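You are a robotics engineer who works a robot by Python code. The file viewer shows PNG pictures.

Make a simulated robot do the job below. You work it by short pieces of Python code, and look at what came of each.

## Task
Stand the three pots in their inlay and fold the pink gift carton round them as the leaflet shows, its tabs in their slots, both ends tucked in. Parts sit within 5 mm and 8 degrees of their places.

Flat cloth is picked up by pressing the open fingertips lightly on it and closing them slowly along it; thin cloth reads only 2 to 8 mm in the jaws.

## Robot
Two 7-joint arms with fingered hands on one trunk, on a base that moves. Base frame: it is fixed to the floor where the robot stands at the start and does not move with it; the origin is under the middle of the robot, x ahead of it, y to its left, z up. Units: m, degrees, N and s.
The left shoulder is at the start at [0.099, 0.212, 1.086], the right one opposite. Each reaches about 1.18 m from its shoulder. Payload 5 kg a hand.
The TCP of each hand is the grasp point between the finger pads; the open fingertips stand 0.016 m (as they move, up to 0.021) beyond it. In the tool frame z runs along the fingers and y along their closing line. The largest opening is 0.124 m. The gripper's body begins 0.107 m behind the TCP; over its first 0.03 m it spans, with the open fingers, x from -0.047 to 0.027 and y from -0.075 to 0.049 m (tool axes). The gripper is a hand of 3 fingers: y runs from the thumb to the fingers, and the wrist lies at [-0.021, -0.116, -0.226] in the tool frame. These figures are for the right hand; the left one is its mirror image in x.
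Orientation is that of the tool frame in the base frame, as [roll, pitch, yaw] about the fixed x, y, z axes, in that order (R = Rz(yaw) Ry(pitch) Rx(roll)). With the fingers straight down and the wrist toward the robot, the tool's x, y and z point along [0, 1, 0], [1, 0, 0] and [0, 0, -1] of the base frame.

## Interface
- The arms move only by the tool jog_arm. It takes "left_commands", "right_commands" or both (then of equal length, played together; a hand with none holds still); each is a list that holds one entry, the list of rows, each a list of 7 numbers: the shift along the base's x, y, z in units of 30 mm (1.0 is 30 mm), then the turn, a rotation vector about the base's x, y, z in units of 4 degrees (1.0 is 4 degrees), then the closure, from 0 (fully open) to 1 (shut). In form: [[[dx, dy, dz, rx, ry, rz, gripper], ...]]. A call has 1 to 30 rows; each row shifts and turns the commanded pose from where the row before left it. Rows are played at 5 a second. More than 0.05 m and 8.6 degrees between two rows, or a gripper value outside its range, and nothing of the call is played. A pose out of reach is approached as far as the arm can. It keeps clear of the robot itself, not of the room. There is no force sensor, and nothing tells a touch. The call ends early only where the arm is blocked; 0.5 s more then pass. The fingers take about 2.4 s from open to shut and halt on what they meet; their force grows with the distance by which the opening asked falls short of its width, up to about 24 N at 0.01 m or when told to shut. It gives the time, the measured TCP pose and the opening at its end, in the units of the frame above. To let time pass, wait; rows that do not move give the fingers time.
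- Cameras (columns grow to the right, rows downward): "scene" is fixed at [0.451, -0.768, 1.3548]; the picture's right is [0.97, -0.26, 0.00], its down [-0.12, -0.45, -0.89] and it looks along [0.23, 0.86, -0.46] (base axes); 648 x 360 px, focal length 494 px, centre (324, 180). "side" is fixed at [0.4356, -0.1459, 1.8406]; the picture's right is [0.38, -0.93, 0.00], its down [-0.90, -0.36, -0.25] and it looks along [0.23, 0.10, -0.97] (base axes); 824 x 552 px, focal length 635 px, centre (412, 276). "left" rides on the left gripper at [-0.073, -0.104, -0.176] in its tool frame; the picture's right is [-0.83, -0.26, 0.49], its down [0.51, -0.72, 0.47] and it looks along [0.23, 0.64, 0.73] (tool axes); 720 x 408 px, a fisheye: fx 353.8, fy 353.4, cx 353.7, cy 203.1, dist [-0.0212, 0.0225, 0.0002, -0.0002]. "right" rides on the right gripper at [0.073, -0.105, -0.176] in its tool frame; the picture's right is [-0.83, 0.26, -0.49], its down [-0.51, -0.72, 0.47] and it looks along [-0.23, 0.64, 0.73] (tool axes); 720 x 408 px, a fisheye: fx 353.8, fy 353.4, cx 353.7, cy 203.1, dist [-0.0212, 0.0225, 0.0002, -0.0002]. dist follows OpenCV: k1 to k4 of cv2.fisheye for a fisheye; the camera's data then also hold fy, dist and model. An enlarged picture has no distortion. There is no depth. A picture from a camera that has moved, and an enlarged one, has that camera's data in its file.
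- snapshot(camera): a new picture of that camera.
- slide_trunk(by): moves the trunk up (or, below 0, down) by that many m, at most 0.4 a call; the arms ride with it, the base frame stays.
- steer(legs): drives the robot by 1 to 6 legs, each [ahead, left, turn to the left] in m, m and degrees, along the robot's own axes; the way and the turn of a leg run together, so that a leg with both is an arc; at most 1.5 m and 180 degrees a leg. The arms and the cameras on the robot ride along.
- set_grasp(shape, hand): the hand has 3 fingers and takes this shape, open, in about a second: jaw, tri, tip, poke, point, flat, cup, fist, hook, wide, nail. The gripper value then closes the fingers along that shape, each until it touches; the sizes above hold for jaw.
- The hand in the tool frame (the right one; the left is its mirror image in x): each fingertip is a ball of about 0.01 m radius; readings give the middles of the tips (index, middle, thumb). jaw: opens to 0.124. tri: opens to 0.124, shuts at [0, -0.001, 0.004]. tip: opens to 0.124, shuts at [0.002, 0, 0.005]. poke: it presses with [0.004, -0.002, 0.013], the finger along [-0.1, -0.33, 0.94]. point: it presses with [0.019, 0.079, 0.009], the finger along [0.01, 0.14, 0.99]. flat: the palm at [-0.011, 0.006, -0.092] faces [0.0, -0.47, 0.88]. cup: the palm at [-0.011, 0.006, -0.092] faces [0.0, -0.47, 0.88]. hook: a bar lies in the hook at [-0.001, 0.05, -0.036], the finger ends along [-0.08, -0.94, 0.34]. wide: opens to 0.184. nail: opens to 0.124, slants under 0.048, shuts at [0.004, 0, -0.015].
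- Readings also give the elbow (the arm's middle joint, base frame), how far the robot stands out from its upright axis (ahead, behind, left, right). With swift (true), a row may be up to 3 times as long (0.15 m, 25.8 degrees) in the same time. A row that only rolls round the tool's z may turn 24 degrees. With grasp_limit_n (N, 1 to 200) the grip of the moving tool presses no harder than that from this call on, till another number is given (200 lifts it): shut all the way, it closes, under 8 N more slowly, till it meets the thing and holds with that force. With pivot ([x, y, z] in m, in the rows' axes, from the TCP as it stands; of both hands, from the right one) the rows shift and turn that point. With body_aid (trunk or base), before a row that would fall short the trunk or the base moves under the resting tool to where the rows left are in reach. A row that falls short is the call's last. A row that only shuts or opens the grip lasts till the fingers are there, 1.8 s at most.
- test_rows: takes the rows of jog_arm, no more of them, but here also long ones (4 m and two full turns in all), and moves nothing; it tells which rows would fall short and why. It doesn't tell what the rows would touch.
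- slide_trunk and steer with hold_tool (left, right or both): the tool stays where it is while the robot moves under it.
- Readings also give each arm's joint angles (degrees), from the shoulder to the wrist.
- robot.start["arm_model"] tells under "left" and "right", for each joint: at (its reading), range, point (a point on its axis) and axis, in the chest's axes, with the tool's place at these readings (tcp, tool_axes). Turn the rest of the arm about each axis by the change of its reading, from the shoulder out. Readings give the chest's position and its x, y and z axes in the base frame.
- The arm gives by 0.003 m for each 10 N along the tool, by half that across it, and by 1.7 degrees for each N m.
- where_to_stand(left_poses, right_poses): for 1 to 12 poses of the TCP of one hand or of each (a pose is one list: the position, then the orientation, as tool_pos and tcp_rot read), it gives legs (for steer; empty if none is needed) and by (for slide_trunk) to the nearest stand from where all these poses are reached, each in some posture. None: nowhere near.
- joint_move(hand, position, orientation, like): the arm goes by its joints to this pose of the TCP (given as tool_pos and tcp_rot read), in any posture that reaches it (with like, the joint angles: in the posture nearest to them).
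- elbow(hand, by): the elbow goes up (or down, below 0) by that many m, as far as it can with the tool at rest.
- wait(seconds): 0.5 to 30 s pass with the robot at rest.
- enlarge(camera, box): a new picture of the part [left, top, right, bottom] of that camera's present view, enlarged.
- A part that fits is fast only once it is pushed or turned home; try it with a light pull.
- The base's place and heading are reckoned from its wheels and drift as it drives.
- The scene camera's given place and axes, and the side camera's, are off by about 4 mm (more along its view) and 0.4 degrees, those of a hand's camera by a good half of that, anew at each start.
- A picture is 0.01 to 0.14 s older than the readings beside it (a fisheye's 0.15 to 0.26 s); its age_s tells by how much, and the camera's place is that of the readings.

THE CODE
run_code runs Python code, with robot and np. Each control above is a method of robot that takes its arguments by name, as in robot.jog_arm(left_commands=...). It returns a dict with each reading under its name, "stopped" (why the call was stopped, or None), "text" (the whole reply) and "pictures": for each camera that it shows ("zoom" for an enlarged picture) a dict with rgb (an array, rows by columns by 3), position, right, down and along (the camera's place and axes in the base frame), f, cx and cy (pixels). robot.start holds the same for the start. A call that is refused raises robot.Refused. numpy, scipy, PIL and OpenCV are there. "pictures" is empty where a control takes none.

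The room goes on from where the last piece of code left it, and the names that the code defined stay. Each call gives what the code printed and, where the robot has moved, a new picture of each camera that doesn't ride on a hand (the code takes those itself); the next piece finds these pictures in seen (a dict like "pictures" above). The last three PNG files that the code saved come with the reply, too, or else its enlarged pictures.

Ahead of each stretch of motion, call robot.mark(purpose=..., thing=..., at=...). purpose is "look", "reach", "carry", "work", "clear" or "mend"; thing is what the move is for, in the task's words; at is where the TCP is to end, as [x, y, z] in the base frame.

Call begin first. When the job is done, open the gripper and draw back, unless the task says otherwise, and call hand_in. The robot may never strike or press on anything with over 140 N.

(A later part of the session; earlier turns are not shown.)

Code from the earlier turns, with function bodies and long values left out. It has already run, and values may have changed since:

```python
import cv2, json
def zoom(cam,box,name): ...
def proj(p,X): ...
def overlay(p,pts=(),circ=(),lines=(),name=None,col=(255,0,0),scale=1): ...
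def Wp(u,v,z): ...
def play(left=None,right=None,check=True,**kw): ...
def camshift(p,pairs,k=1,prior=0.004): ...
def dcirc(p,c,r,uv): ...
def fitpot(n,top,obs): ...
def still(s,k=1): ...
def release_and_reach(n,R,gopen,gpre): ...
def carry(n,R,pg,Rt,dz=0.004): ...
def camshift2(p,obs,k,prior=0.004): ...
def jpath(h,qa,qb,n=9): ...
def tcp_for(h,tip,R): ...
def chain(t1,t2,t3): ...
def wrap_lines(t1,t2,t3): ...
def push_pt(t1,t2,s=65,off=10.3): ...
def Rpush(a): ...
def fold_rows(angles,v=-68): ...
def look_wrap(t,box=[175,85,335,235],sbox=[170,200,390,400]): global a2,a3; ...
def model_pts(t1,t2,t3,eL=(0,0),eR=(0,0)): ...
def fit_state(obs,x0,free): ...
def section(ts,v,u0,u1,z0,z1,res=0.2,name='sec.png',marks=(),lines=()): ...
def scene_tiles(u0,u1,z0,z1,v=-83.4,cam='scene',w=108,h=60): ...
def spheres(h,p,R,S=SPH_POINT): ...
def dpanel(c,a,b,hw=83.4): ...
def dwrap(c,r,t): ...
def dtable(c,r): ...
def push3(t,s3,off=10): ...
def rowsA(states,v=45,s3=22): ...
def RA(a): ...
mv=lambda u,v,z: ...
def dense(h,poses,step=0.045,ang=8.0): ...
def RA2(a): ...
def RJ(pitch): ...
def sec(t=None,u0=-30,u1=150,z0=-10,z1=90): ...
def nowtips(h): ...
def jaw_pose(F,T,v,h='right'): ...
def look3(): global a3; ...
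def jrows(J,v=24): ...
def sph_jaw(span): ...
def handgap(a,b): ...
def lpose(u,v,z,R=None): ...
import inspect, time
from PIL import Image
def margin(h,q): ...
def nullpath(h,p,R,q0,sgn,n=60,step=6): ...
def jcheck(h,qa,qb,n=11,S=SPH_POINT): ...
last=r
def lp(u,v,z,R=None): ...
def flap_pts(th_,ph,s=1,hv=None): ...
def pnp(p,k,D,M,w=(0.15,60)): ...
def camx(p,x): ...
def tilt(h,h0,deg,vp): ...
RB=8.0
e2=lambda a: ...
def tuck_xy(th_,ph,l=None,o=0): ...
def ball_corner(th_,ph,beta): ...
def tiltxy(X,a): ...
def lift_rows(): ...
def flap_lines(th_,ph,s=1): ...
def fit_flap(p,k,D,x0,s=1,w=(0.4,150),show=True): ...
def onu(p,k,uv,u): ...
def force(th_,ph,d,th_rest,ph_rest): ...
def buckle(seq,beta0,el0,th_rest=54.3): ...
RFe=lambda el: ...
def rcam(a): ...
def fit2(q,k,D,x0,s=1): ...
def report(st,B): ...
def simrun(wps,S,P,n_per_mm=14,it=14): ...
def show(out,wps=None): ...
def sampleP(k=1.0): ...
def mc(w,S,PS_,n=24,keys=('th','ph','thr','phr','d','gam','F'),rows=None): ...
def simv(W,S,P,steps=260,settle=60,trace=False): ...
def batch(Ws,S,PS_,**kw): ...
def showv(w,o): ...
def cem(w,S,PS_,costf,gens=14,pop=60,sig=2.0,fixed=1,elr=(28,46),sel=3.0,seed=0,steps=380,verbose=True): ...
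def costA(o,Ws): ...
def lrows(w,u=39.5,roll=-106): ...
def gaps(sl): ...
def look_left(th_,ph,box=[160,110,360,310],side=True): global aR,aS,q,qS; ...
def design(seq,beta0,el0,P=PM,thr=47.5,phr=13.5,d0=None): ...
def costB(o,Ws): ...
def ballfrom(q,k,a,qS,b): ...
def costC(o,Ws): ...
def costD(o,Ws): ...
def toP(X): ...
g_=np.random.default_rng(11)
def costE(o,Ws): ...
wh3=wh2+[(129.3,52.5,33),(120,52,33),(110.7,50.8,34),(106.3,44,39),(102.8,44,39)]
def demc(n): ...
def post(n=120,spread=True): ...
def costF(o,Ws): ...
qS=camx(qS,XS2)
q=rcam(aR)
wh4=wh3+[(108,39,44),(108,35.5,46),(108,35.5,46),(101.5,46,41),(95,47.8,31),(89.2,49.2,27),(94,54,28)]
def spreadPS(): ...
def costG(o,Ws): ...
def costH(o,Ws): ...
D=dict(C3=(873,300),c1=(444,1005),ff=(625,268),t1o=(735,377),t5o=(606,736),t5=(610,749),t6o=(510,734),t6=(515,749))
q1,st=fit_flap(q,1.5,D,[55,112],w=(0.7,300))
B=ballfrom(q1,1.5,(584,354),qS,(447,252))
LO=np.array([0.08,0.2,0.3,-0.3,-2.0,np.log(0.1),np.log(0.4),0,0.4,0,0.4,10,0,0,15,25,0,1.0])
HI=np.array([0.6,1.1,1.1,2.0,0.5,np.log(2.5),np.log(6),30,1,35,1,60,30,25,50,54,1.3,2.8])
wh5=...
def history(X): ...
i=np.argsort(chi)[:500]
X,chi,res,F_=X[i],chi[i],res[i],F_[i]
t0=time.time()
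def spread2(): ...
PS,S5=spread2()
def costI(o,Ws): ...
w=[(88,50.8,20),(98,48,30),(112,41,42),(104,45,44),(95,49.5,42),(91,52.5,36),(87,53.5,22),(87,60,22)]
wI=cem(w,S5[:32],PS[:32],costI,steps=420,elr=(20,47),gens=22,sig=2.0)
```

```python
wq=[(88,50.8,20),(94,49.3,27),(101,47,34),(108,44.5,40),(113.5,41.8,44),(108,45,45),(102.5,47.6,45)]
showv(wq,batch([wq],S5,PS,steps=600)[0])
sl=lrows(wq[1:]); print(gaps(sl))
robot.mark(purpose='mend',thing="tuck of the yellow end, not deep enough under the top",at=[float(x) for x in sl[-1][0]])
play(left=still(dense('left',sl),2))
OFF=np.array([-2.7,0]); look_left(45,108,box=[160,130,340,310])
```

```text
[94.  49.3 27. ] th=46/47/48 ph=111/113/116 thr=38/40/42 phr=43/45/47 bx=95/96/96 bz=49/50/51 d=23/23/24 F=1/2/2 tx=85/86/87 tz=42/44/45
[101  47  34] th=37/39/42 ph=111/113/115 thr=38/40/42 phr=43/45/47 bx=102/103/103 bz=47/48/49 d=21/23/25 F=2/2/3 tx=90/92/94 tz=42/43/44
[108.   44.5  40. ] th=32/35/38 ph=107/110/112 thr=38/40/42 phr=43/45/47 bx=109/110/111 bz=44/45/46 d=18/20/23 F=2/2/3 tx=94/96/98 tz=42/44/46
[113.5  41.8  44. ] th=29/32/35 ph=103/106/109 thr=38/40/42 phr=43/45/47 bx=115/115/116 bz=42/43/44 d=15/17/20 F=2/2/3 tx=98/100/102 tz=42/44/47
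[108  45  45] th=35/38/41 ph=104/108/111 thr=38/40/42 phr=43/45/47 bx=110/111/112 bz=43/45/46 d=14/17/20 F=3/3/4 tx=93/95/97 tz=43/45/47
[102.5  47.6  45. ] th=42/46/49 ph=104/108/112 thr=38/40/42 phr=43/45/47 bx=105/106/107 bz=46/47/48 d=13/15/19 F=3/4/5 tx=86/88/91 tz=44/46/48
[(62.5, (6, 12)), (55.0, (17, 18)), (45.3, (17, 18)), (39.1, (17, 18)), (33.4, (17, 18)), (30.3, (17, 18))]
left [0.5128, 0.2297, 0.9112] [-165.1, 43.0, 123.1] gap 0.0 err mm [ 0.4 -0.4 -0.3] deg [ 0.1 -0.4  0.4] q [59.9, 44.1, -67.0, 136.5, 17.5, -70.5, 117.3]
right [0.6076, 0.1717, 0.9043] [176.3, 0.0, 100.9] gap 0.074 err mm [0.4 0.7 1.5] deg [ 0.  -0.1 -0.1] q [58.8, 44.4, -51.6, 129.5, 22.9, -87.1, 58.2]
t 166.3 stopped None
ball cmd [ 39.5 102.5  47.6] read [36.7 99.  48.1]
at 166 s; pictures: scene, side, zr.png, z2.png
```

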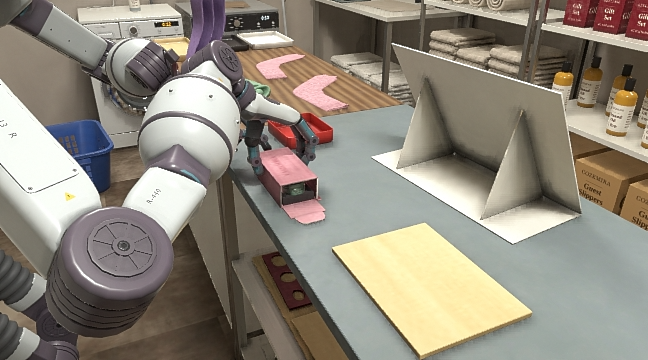

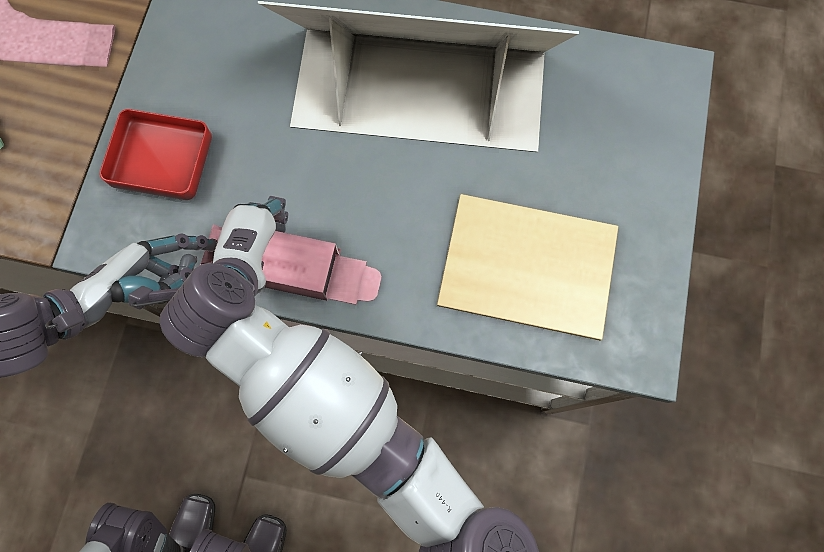

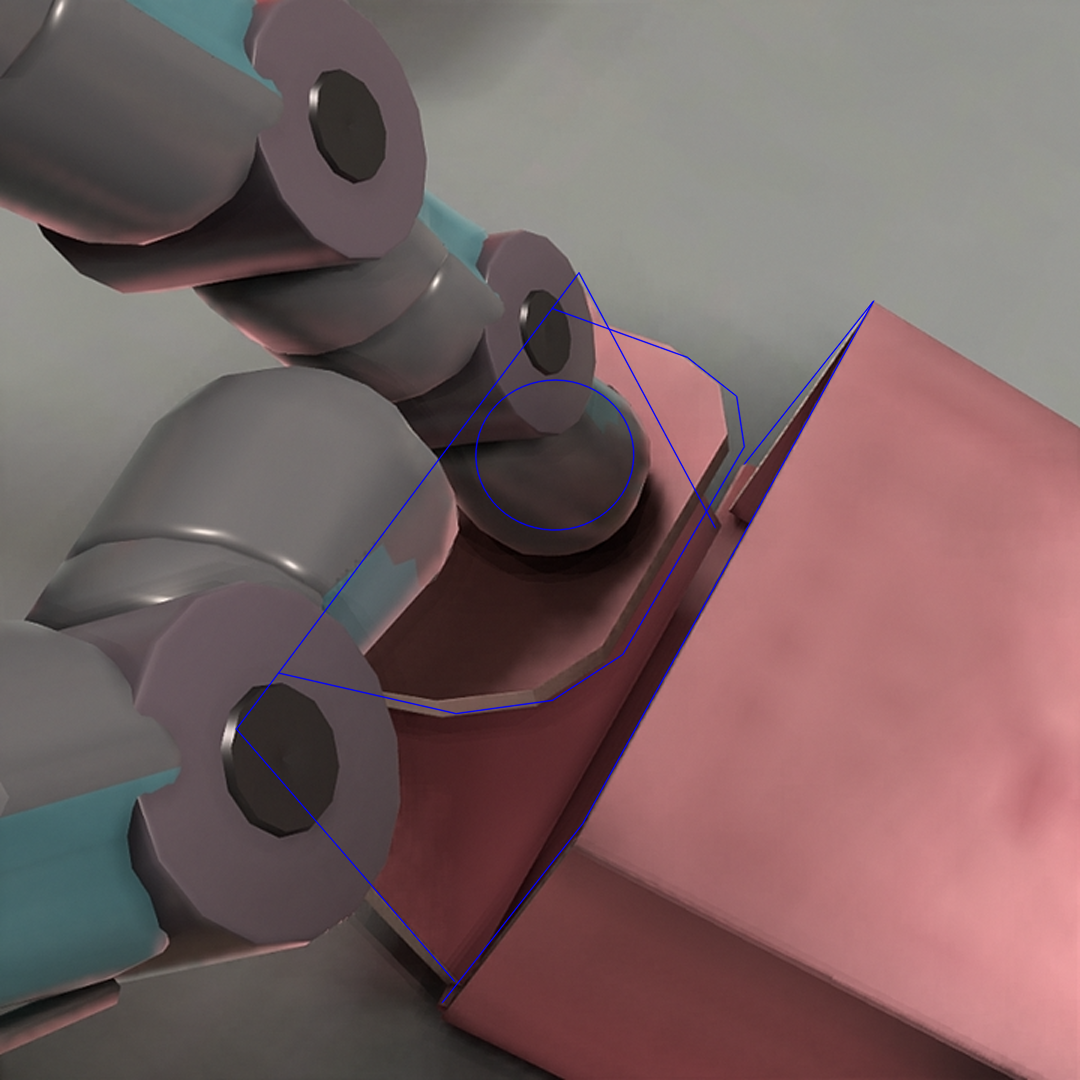

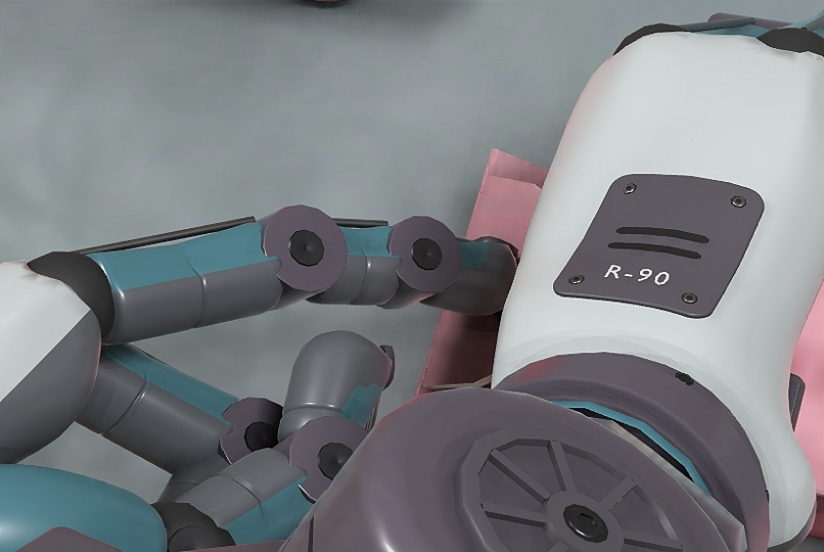

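```python
D=dict(C3=(874,301),c1=(443,1006),far=(745,465),t1o=(669,345),t2o=(720,384),t3o=(726,433),t4o=(602,644),t4=(610,658),t5o=(533,688),t5=(539,704),t6o=(437,700),t6=(442,716))
q1,st=fit_flap(q,1.5,D,[43,110],w=(0.7,300)); print(proj(qS,Wp(*flap_pts(*st)['ff'])))
B=ballfrom(q1,1.5,(546,332),qS,(426,254)); report(st,B); print(last['left_fingertips'][0])
overlay(q1,lines=flap_lines(*st),circ=[(Wp(*B),RB/1000)],name='zr.png',scale=1.5,col=(0,0,255))
```

```text
cam [ 0.2  0.5 -0.3] [ 0.04 -0.05 -0.16] theta,phi [ 42.4 111.1] tip [90.3 44.3] crease [117.6  30.7] res {'C3': 0.4, 'c1': 0.8, 'far': 0.5, 't1o': 1.2, 't2o': 0.3, 't3o': 1.6, 't4o': 2.0, 't4': 1.7, 't5o': 0.4, 't5': 1.3, 't6o': 1.2, 't6': 0.8}
[[492.8067 153.7055]]
dip [ 35.6 111.6  68.8] [0.1, 0.1] ball [ 36.4 104.3  47.2] true-cmd [-3.1  1.8 -0.4]
ball [ 36.4 104.3  47.2] d 19.3 off 7.6
fulcrum d 38.9 off -3.9
[-0.0195, 0.0765, 0.0]
at 166 s; pictures: zr.png
```

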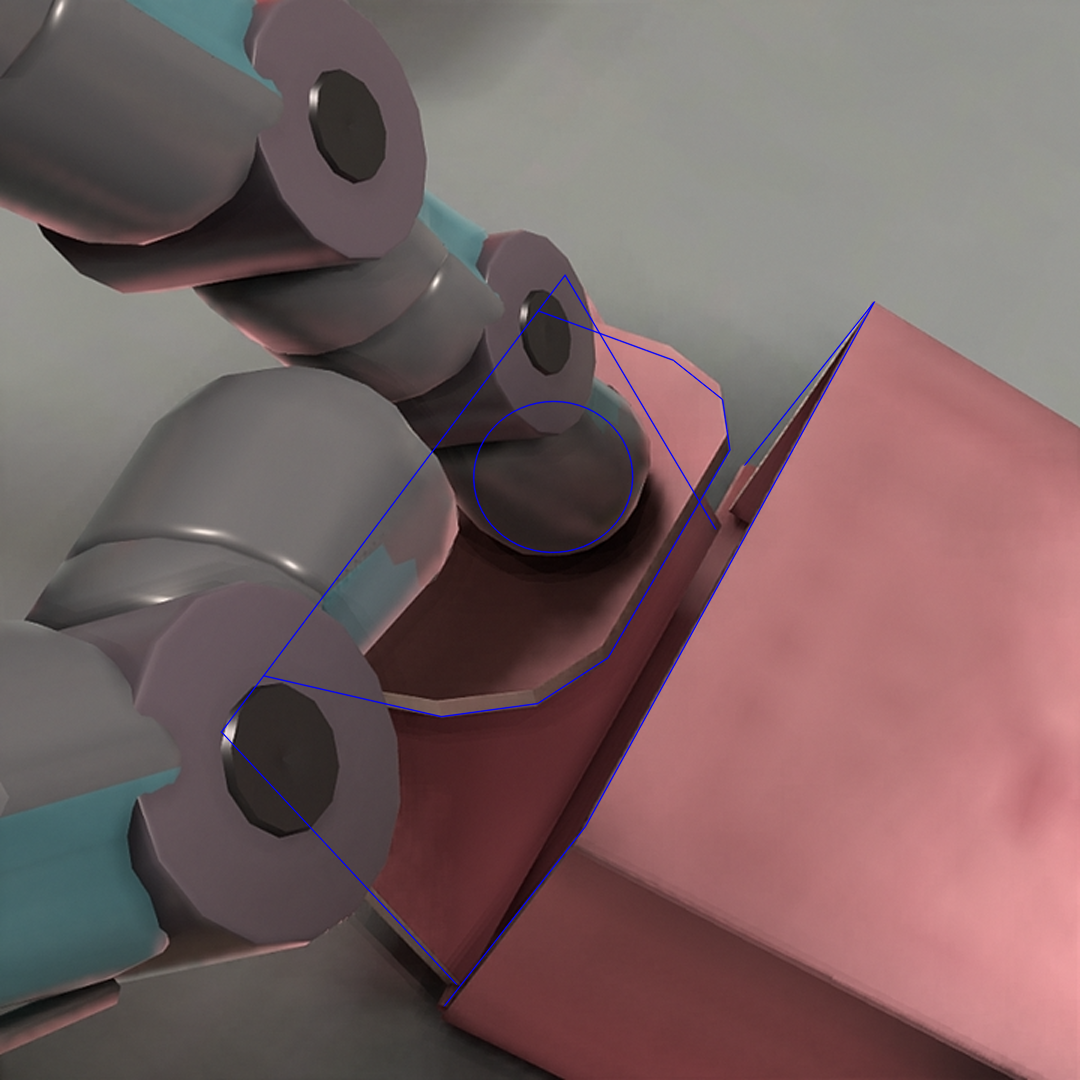

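```python
wq=[(102.5,47.6,45),(99.5,49,45),(96.5,50.1,45),(93.3,51.3,44)]
sl=lrows(wq[1:]); print(gaps(sl))
robot.mark(purpose='work',thing="tuck in the yellow end of the gift carton",at=[float(x) for x in sl[-1][0]])
play(left=still(dense('left',sl),1))
OFF=np.array([-2,0.5]); look_left(55,109,box=[160,130,340,310])
```

```text
[(28.7, (17, 18)), (27.1, (17, 18)), (27.4, (17, 18))]
left [0.5137, 0.2204, 0.9152] [-164.6, 43.6, 123.2] gap 0.0 err mm [-0.4 -0.7 -0. ] deg [ 0.3 -0.2  0.2] q [59.9, 42.9, -66.7, 136.2, 17.5, -70.8, 117.4]
right [0.6076, 0.1716, 0.9043] [176.3, 0.0, 100.9] gap 0.0737 err mm [0.4 0.6 1.5] deg [ 0.  -0.1 -0.1] q [58.8, 44.4, -51.6, 129.5, 22.9, -87.1, 58.2]
t 167.5 stopped None
ball cmd [39.5 93.3 51.3] read [36.8 89.5 51.8]
at 168 s; pictures: scene, side, zr.png, z2.png
```

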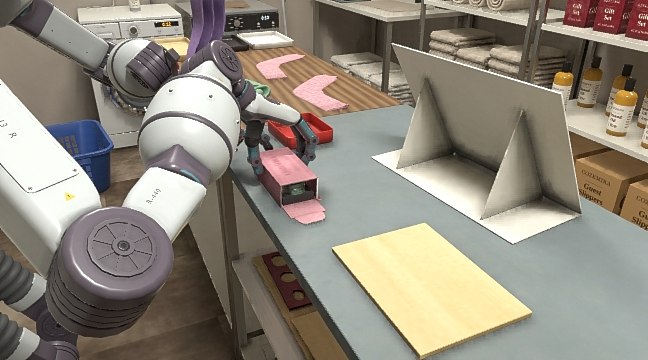

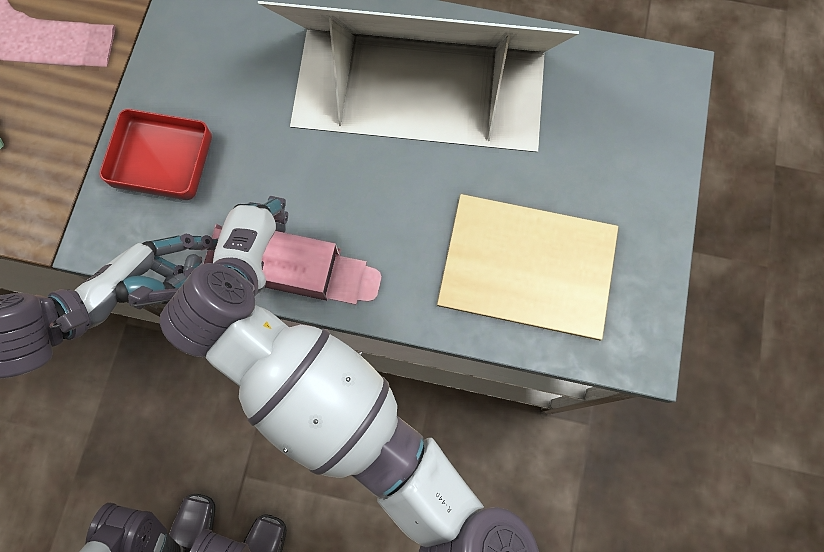

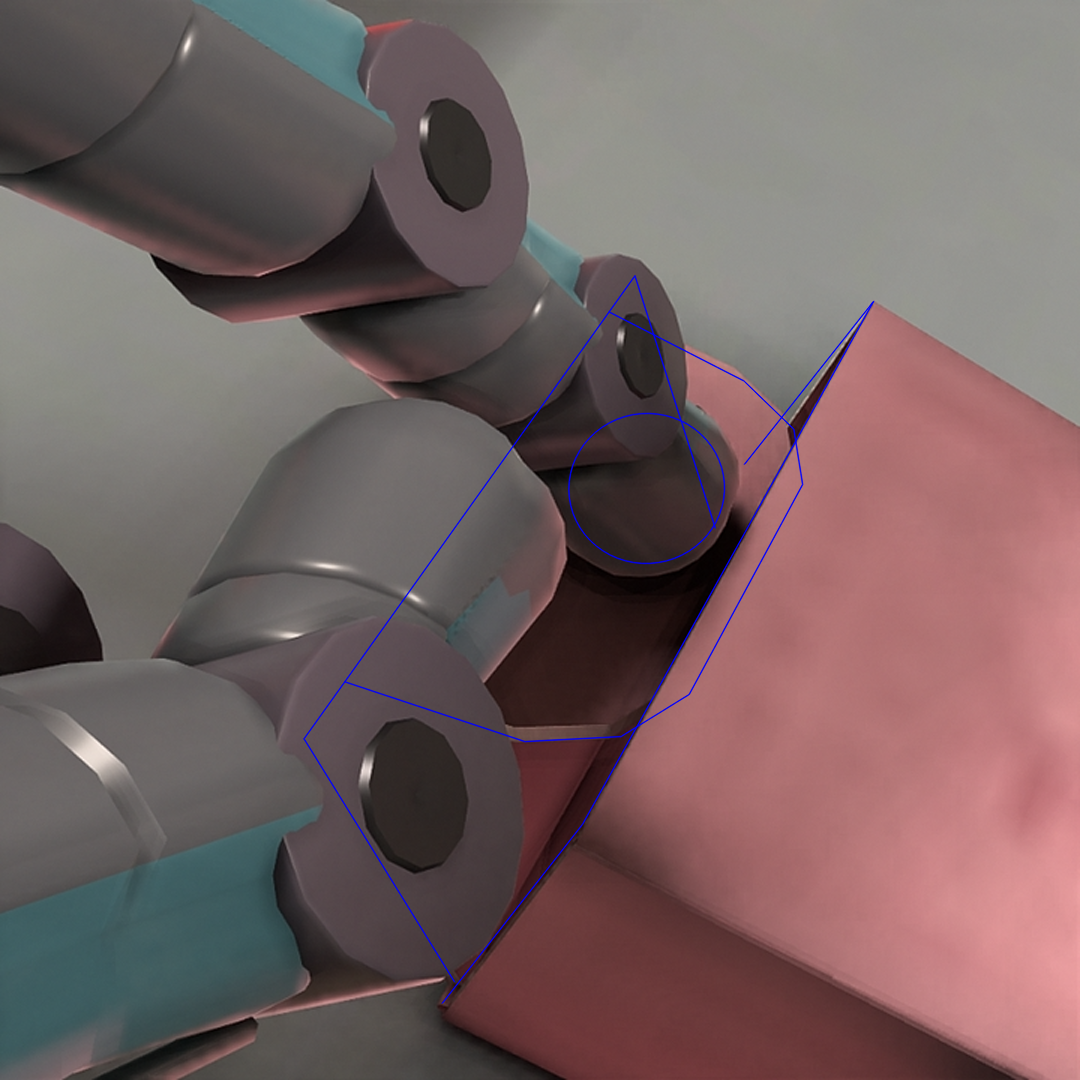

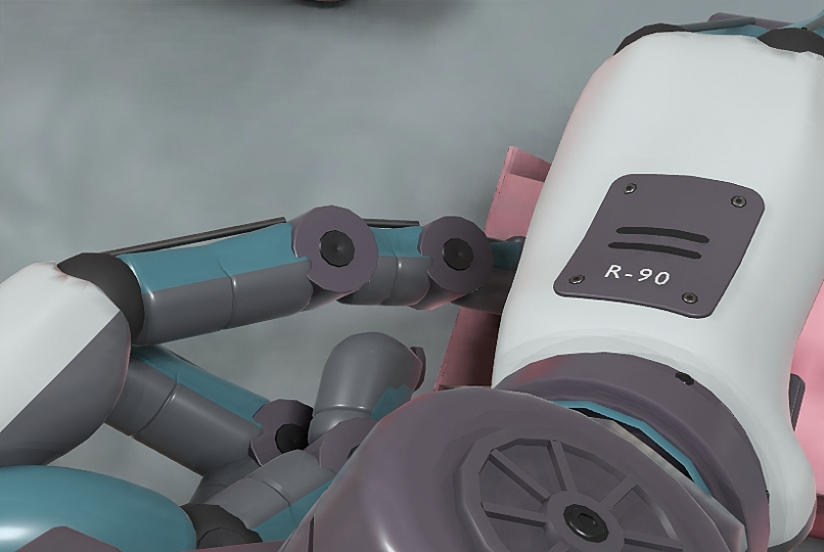

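```python
a=zoom('right',[225,185,315,275],'z3.png'); q2=rcam(a)
Image.fromarray(cv2.resize(a['rgb'],None,fx=1.4,fy=1.4,interpolation=cv2.INTER_CUBIC)).save('z3.png')
D=dict(C3=(874,301),c1=(443,1006),t1o=(738,368),t2o=(787,421),t5o=(608,724),t5=(613,738),t6o=(510,725),t6=(515,741))
q1,st=fit_flap(q,1.5,D,[54,110],w=(0.7,300)); print(proj(qS,Wp(*flap_pts(*st)['ff'])))
B=ballfrom(q1,1.5,(641,355),qS,(458,254)); report(st,B); print(last['left_fingertips'][0])
a2=zoom('left',[330,130,400,200],'zl.png')
```

```text
cam [-0.  -0.2 -0.4] [ 0.1  -0.06  0.06] theta,phi [ 53.4 111.5] tip [81.7 44.5] crease [111.1  36.5] res {'C3': 0.6, 'c1': 0.9, 't1o': 0.6, 't2o': 2.6, 't5o': 2.3, 't5': 2.2, 't6o': 3.8, 't6': 0.9}
[[510.1607 150.7917]]
dip [ 36.5 102.7  71.9] [0.0, 0.0] ball [37.2 95.  50.5] true-cmd [-2.3  1.7 -0.8]
ball [37.2 95.  50.5] d 19.2 off 8.0
fulcrum d 29.8 off -7.6
[-0.0195, 0.0775, 0.0]
at 168 s; pictures: z3.png, zl.png
```

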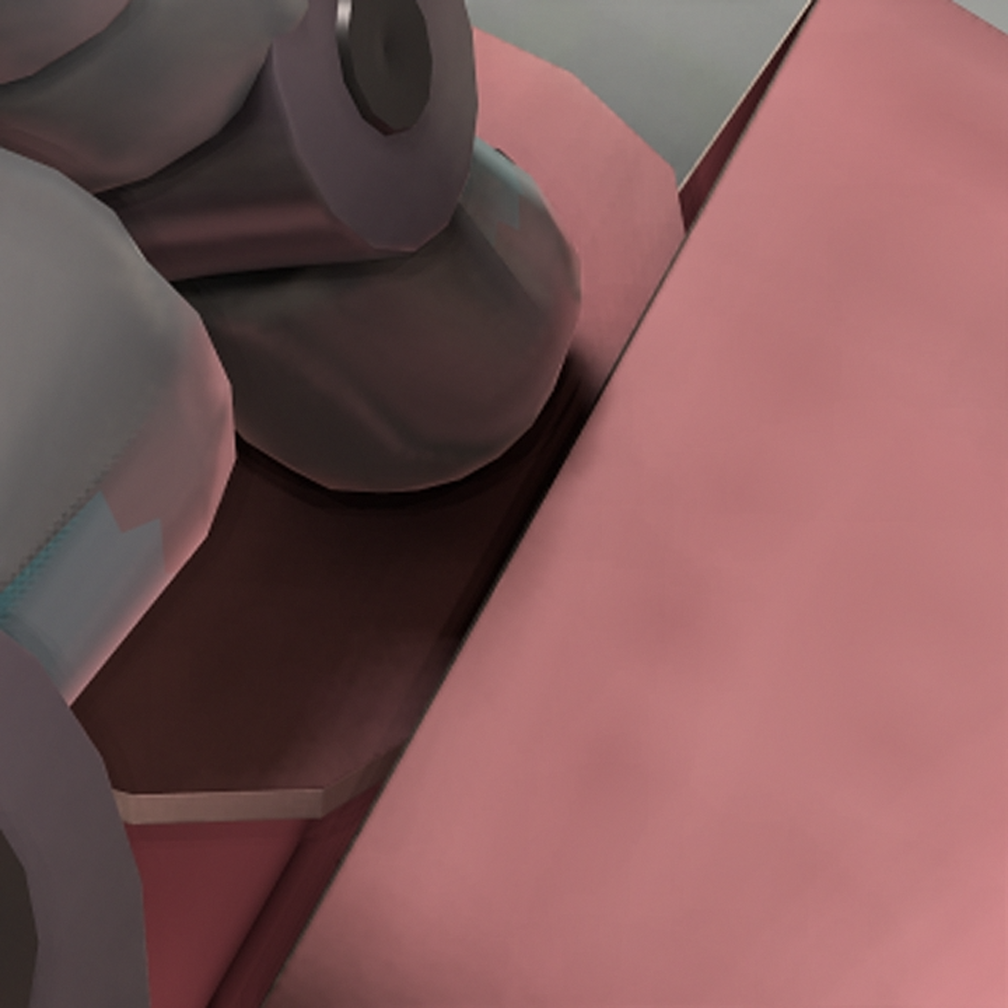

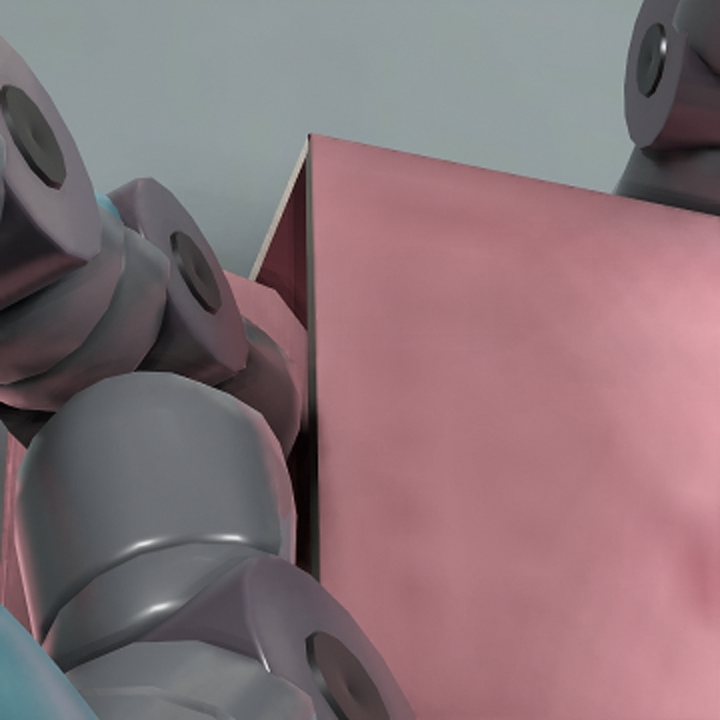

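```python
wq=[(93.3,51.3,44),(92,52.6,43),(90.6,53,37),(90.2,53,29),(90,53,21)]
sl=lrows(wq[1:]); print(gaps(sl))
robot.mark(purpose='work',thing="tuck in the yellow end of the gift carton",at=[float(x) for x in sl[-1][0]])
play(left=still(dense('left',sl,ang=8.3),1))
OFF=np.array([-2,0.8]); look_left(62,107,box=[160,130,340,310])
```

```text
[(29.0, (17, 18)), (40.4, (17, 18)), (57.1, (6, 12)), (60.7, (0, 0))]
left [0.5137, 0.2193, 0.9179] [-144.8, 63.5, 139.2] gap 0.1188 err mm [-0.9  0.4  0.3] deg [ 0.4  0.1 -0. ] q [47.0, 47.8, -60.3, 132.6, 10.1, -41.5, 127.3]
right [0.6075, 0.1717, 0.9044] [176.3, 0.0, 100.9] gap 0.0737 err mm [0.3 0.7 1.6] deg [ 0.  -0.1 -0.1] q [58.8, 44.4, -51.6, 129.5, 23.0, -87.0, 58.2]
t 168.7 stopped None
ball cmd [39.5 90.  53. ] read [36.6 87.3 53.4]
at 169 s; pictures: scene, side, zr.png, z2.png
```

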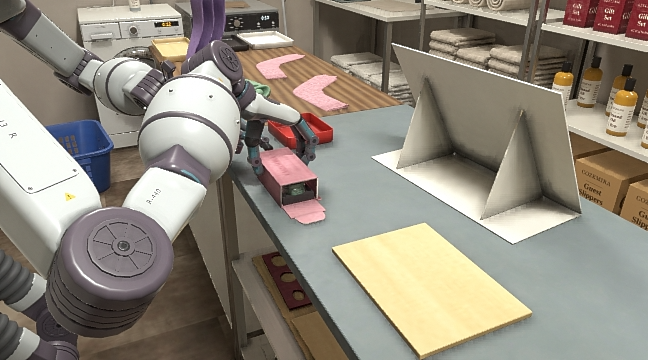

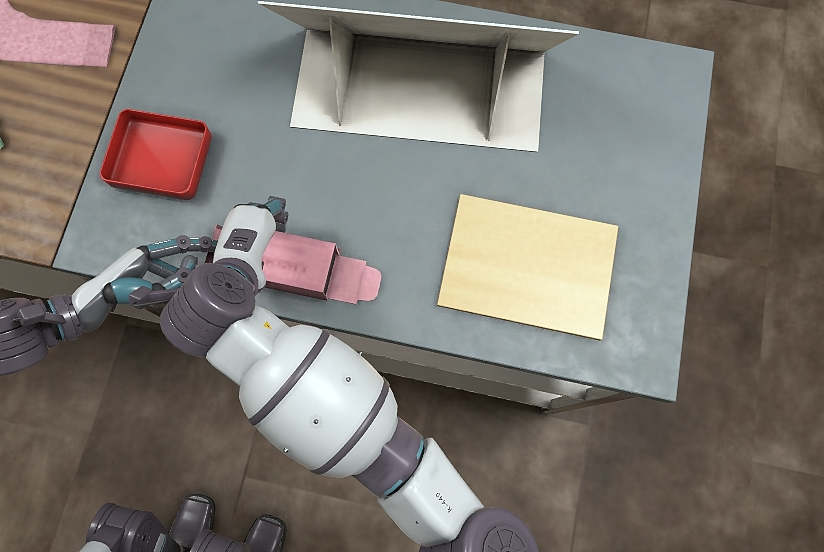

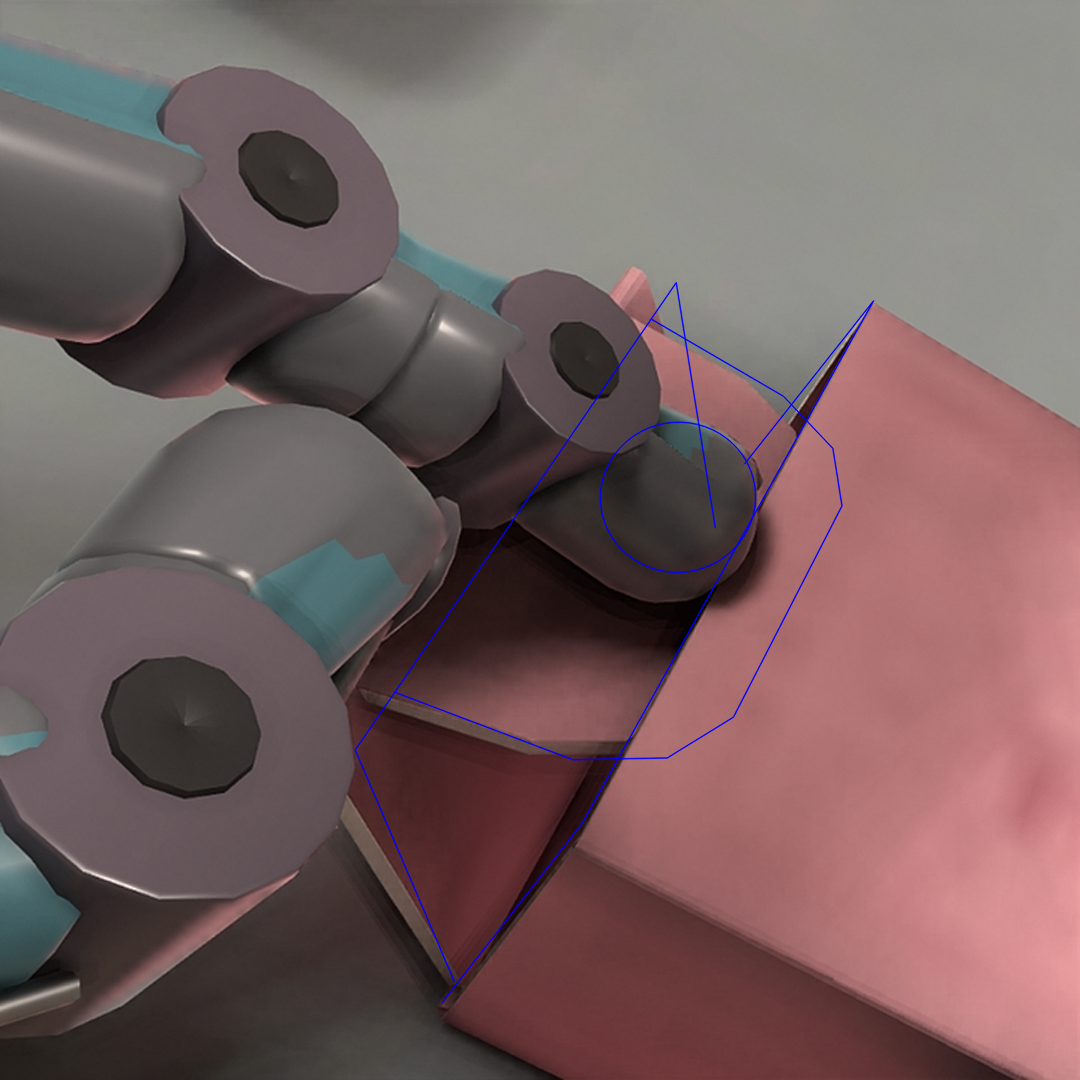

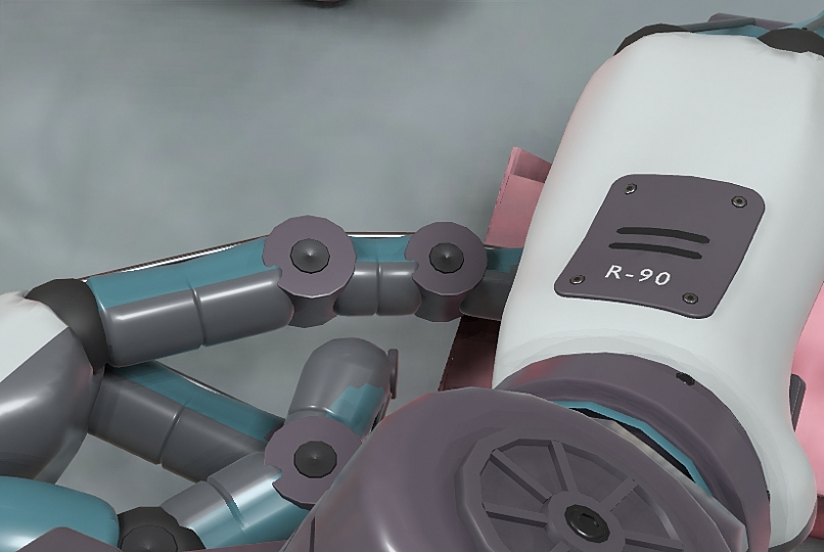

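```python
D=dict(C3=(874,301),c1=(445,1008),ff=(635,271),t1o=(744,376),t2o=(795,428),t5o=(624,741),t6o=(525,740),t6=(530,755))
q1,st=fit_flap(q,1.5,D,[55,111],w=(0.7,300)); print(proj(qS,Wp(*flap_pts(*st)['ff'])))
B=ballfrom(q1,1.5,(586,358),qS,(446,257)); report(st,B); print(last['left_fingertips'][0])
overlay(q1,lines=flap_lines(*st),circ=[(Wp(*B),RB/1000)],name='zr.png',scale=1.5,col=(0,0,255))
print(robot.start['text'][:1500] if 'text' in robot.start else list(robot.start))
```

```text
cam [ 1.   0.8 -0.9] [ 0.03  0.05 -0.31] theta,phi [ 55.  114.3] tip [80.1 42.9] crease [110.1  37.3] res {'C3': 0.8, 'c1': 0.3, 'ff': 2.9, 't1o': 1.1, 't2o': 0.5, 't5o': 1.1, 't6o': 1.7, 't6': 3.7}
[[513.2164 150.564 ]]
dip [ 36.2 107.1  67.7] [0.0, 0.0] ball [37.  91.6 51. ] true-cmd [-2.5  1.6 -2. ]
ball [37.  91.6 51. ] d 20.7 off 8.8
fulcrum d 28.1 off -9.3
[-0.0195, 0.0775, 0.0]
t: 0.0
left_tool_pos: [0.7474, 0.1923, 1.0732]
left_tcp_rot: [-179.9, 0.1, 90.0]
left_finger_gap: 0.1236
left_shape: jaw
left_fingertips: [[-0.0094, 0.0708, 0.0039], [0.0157, 0.0709, 0.0046], [0.0003, -0.0721, 0.0023]]
left_joint angles: [105.9, 36.2, -33.2, 112.3, 51.9, -115.2, 44.4]
left_elbow: [0.4803, 0.4802, 0.9764]
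right_tool_pos: [0.5479, -0.3624, 1.1482]
right_tcp_rot: [-180.0, 0.0, 90.1]
right_finger_gap: 0.1236
right_shape: jaw
right_fingertips: [[0.009, 0.0708, 0.0033], [-0.0158, 0.0721, 0.0055], [0.0, -0.0724, 0.0021]]
right_joint angles: [46.6, 110.0, 21.4, 127.5, 100.5, -74.1, 44.3]
right_elbow: [0.0993, -0.6572, 1.2619]
trunk travel left (down, up): [-0.275, 0.288]
robot x, y, heading: [-0.0016, -0.0012, 0.1]
stands out: [0.842, 0.297, 0.573, 0.751]
chest position: [0.0829, -0.0009, 1.0973]
chest axes: [[0.8074, 0.0, -0.59], [0.0, 1.0, 0.0], [0.59, 0.0, 0.8074]]
at 169 s; pictures: zr.png
```

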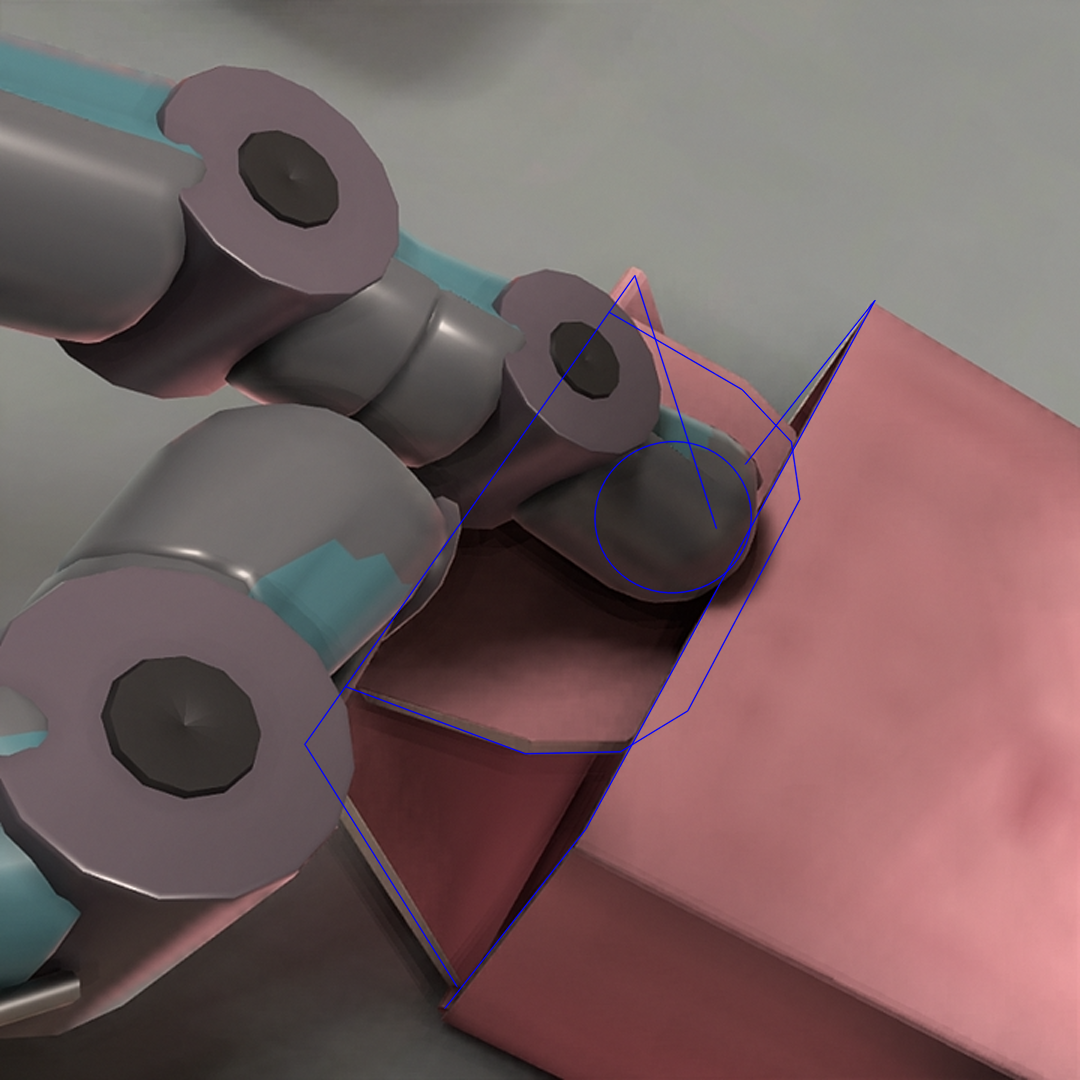

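```python
wq=[(90,53,21),(89.5,55.2,21),(88.7,56,15)]
sl=lrows(wq[1:]); print(gaps(sl))
for a in sl[-1:]:
    c,r_=spheres('left',a[0],a[1]); print(c[[1,5,9,10]].round().tolist(),dtable(c,r_).min().round())
robot.mark(purpose='work',thing="tuck in the yellow end of the gift carton",at=[float(x) for x in sl[-1][0]])
play(left=still(dense('left',sl,ang=8.3),1))
OFF=np.array([-2,2]); look_left(57,106,box=[160,130,340,310])
```

```text
[(60.7, (0, 0)), (60.2, (0, 1))]
[[37.0, 104.0, 61.0], [1.0, 117.0, 79.0], [-25.0, 123.0, 48.0], [-57.0, 125.0, 59.0]] 35.0
left [0.5142, 0.2176, 0.9199] [-134.2, 68.4, 148.7] gap 0.0 err mm [-0.5 -0.3 -0.8] deg [-0.1 -0.2 -0.2] q [43.6, 48.1, -58.3, 130.9, 7.2, -33.4, 131.1]
right [0.6077, 0.1715, 0.9045] [176.4, 0.0, 100.8] gap 0.0747 err mm [0.5 0.5 1.7] deg [-0.   0.  -0.2] q [58.8, 44.4, -51.6, 129.5, 23.1, -87.1, 58.1]
t 170.0 stopped None
ball cmd [39.5 88.7 56. ] read [36.4 85.1 55.2]
at 170 s; pictures: scene, side, zr.png, z2.png
```

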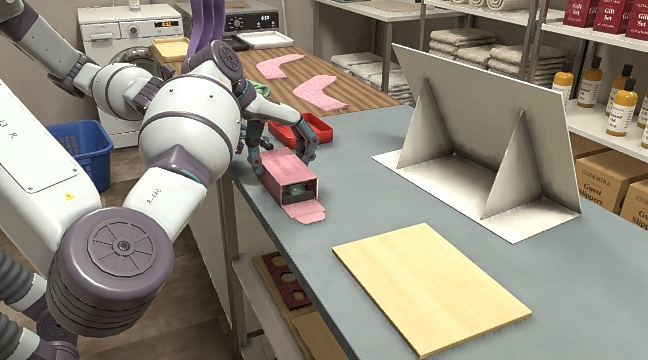

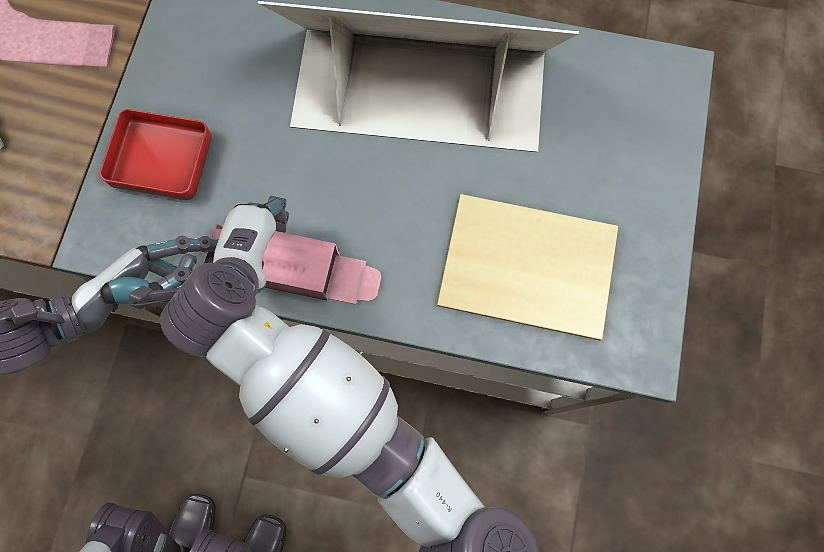

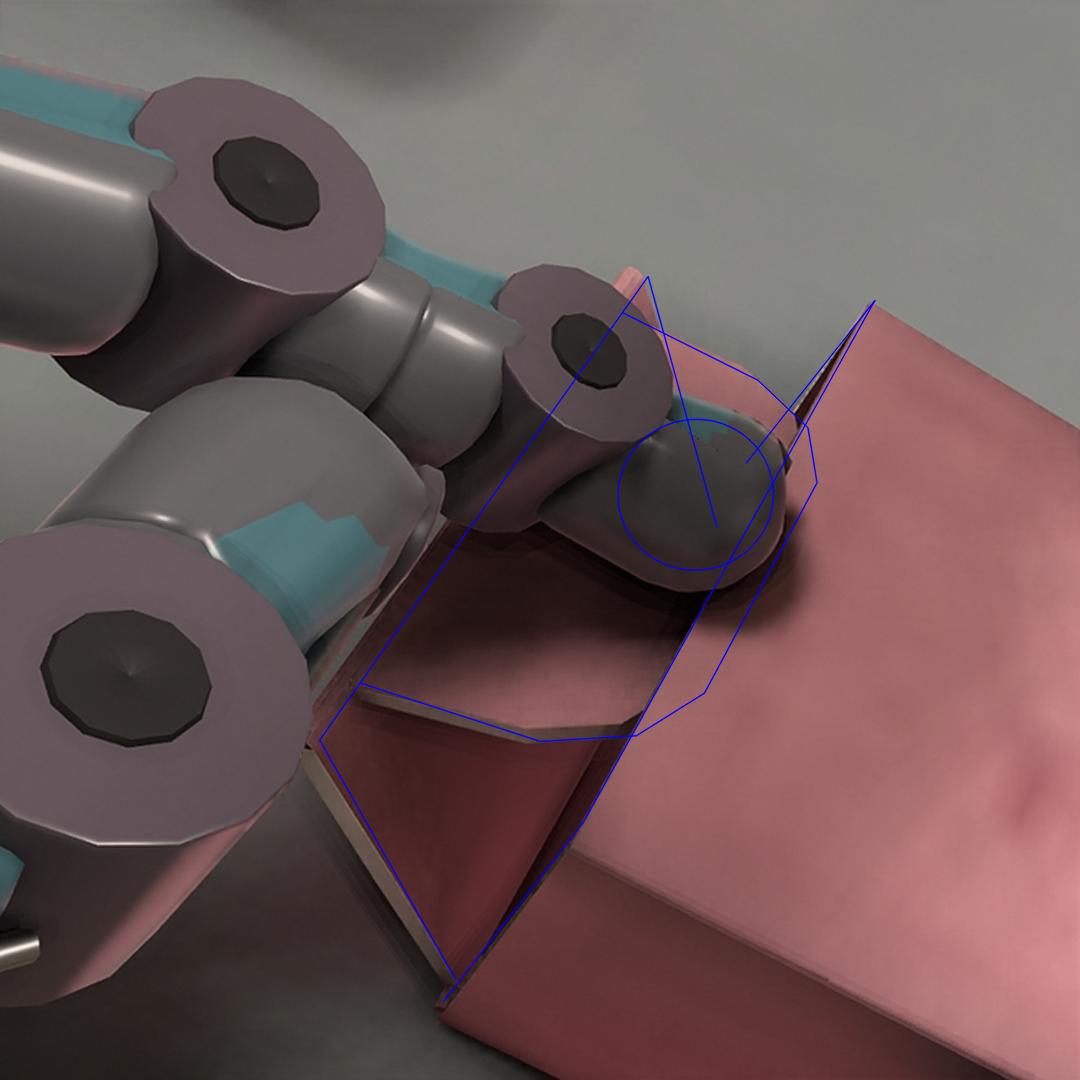

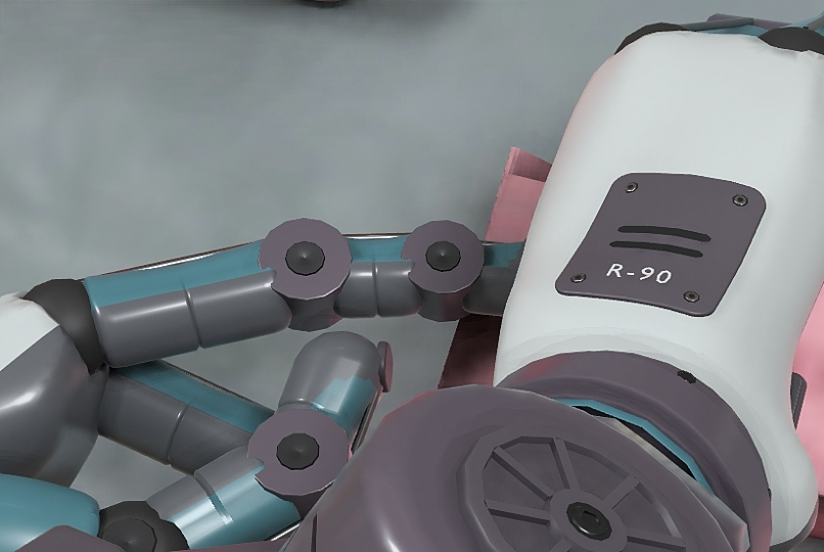

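```python
D=dict(C3=(872,302),c1=(441,1008),ff=(632,270),t1o=(744,369),t2o=(797,416),t5o=(619,723),t5=(627,737),t6o=(522,727),t6=(528,742))
q1,st=fit_flap(q,1.5,D,[55,108],w=(0.7,300)); print(proj(qS,Wp(*flap_pts(*st)['ff'])))
B=ballfrom(q1,1.5,(589,351),qS,(443,257)); report(st,B); print(last['left_fingertips'][0]); print('upper corner',tuck_xy(*st,None,-1.25))
overlay(q1,lines=flap_lines(*st),circ=[(Wp(*B),RB/1000)],name='zr.png',scale=1.5,col=(0,0,255))
```

```text
cam [ 0.1  0.  -0.7] [ 0.07 -0.19 -0.09] theta,phi [ 55.  108.4] tip [80.9 46. ] crease [110.1  37.3] res {'C3': 0.3, 'c1': 1.3, 'ff': 4.5, 't1o': 1.5, 't2o': 1.4, 't5o': 1.3, 't5': 4.8, 't6o': 1.7, 't6': 3.0}
[[513.1577 150.5678]]
dip [ 35.5 106.9  69.9] [0.0, 0.0] ball [36.3 89.8 54.9] true-cmd [-3.2  1.1 -1.1]
ball [36.3 89.8 54.9] d 24.5 off 9.8
fulcrum d 28.8 off -6.4
[-0.019, 0.0773, 0.0]
upper corner [81.2366 47.1853]
at 170 s; pictures: zr.png
```

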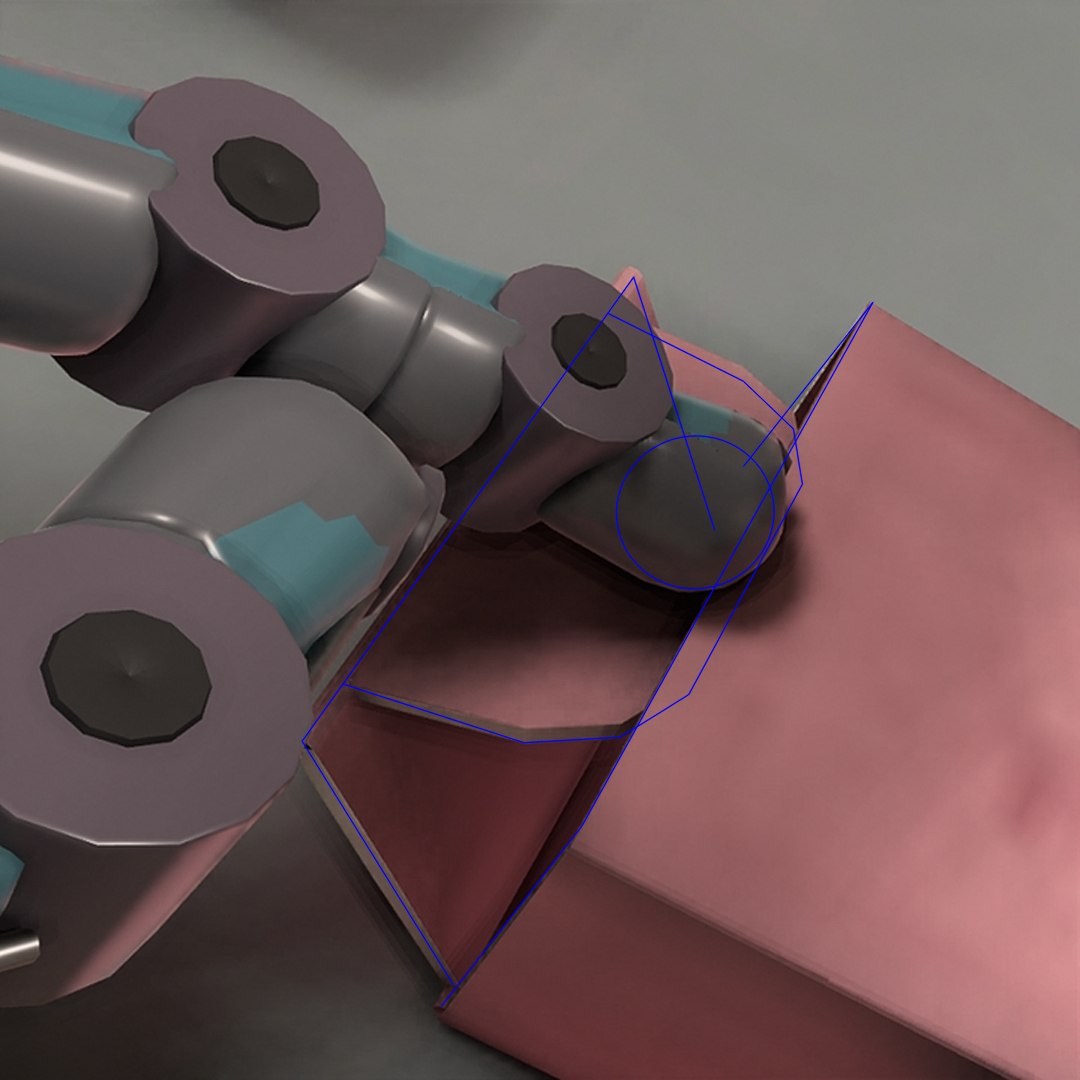

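```python
wq=[(88.7,56,15),(88.5,62,16),(103,61,20),(118,53,25),(125,41,29),(123.5,34,30)]
sl=lrows(wq[1:]); print(gaps(sl))
robot.mark(purpose='reach',thing="yellow end panel of the gift carton",at=[float(x) for x in sl[-1][0]])
play(left=still(dense('left',sl,ang=8.3),1))
OFF=np.array([-1.5,0]); look_left(55,108,box=[160,130,340,310])
aL=zoom('left',[300,110,440,250],'zl.png')
```

```text
[(60.0, (0, 1)), (71.0, (0, 1)), (83.5, (0, 1)), (88.9, (0, 0)), (85.7, (17, 18))]
left [0.508, 0.2504, 0.8987] [-155.0, 56.4, 130.6] gap 0.1191 err mm [-0.3 -0.9  0.3] deg [ 0.2 -0.2  0.2] q [50.6, 51.6, -63.4, 133.9, 12.4, -46.7, 124.2]
right [0.6077, 0.1716, 0.9045] [176.4, 0.0, 100.9] gap 0.0747 err mm [0.5 0.6 1.7] deg [-0.   0.  -0.1] q [58.8, 44.4, -51.6, 129.4, 23.1, -87.0, 58.1]
t 171.6 stopped None
ball cmd [ 39.5 123.5  34. ] read [ 37.5 119.2  34.9]
at 172 s; pictures: scene, side, zr.png, z2.png, zl.png
```

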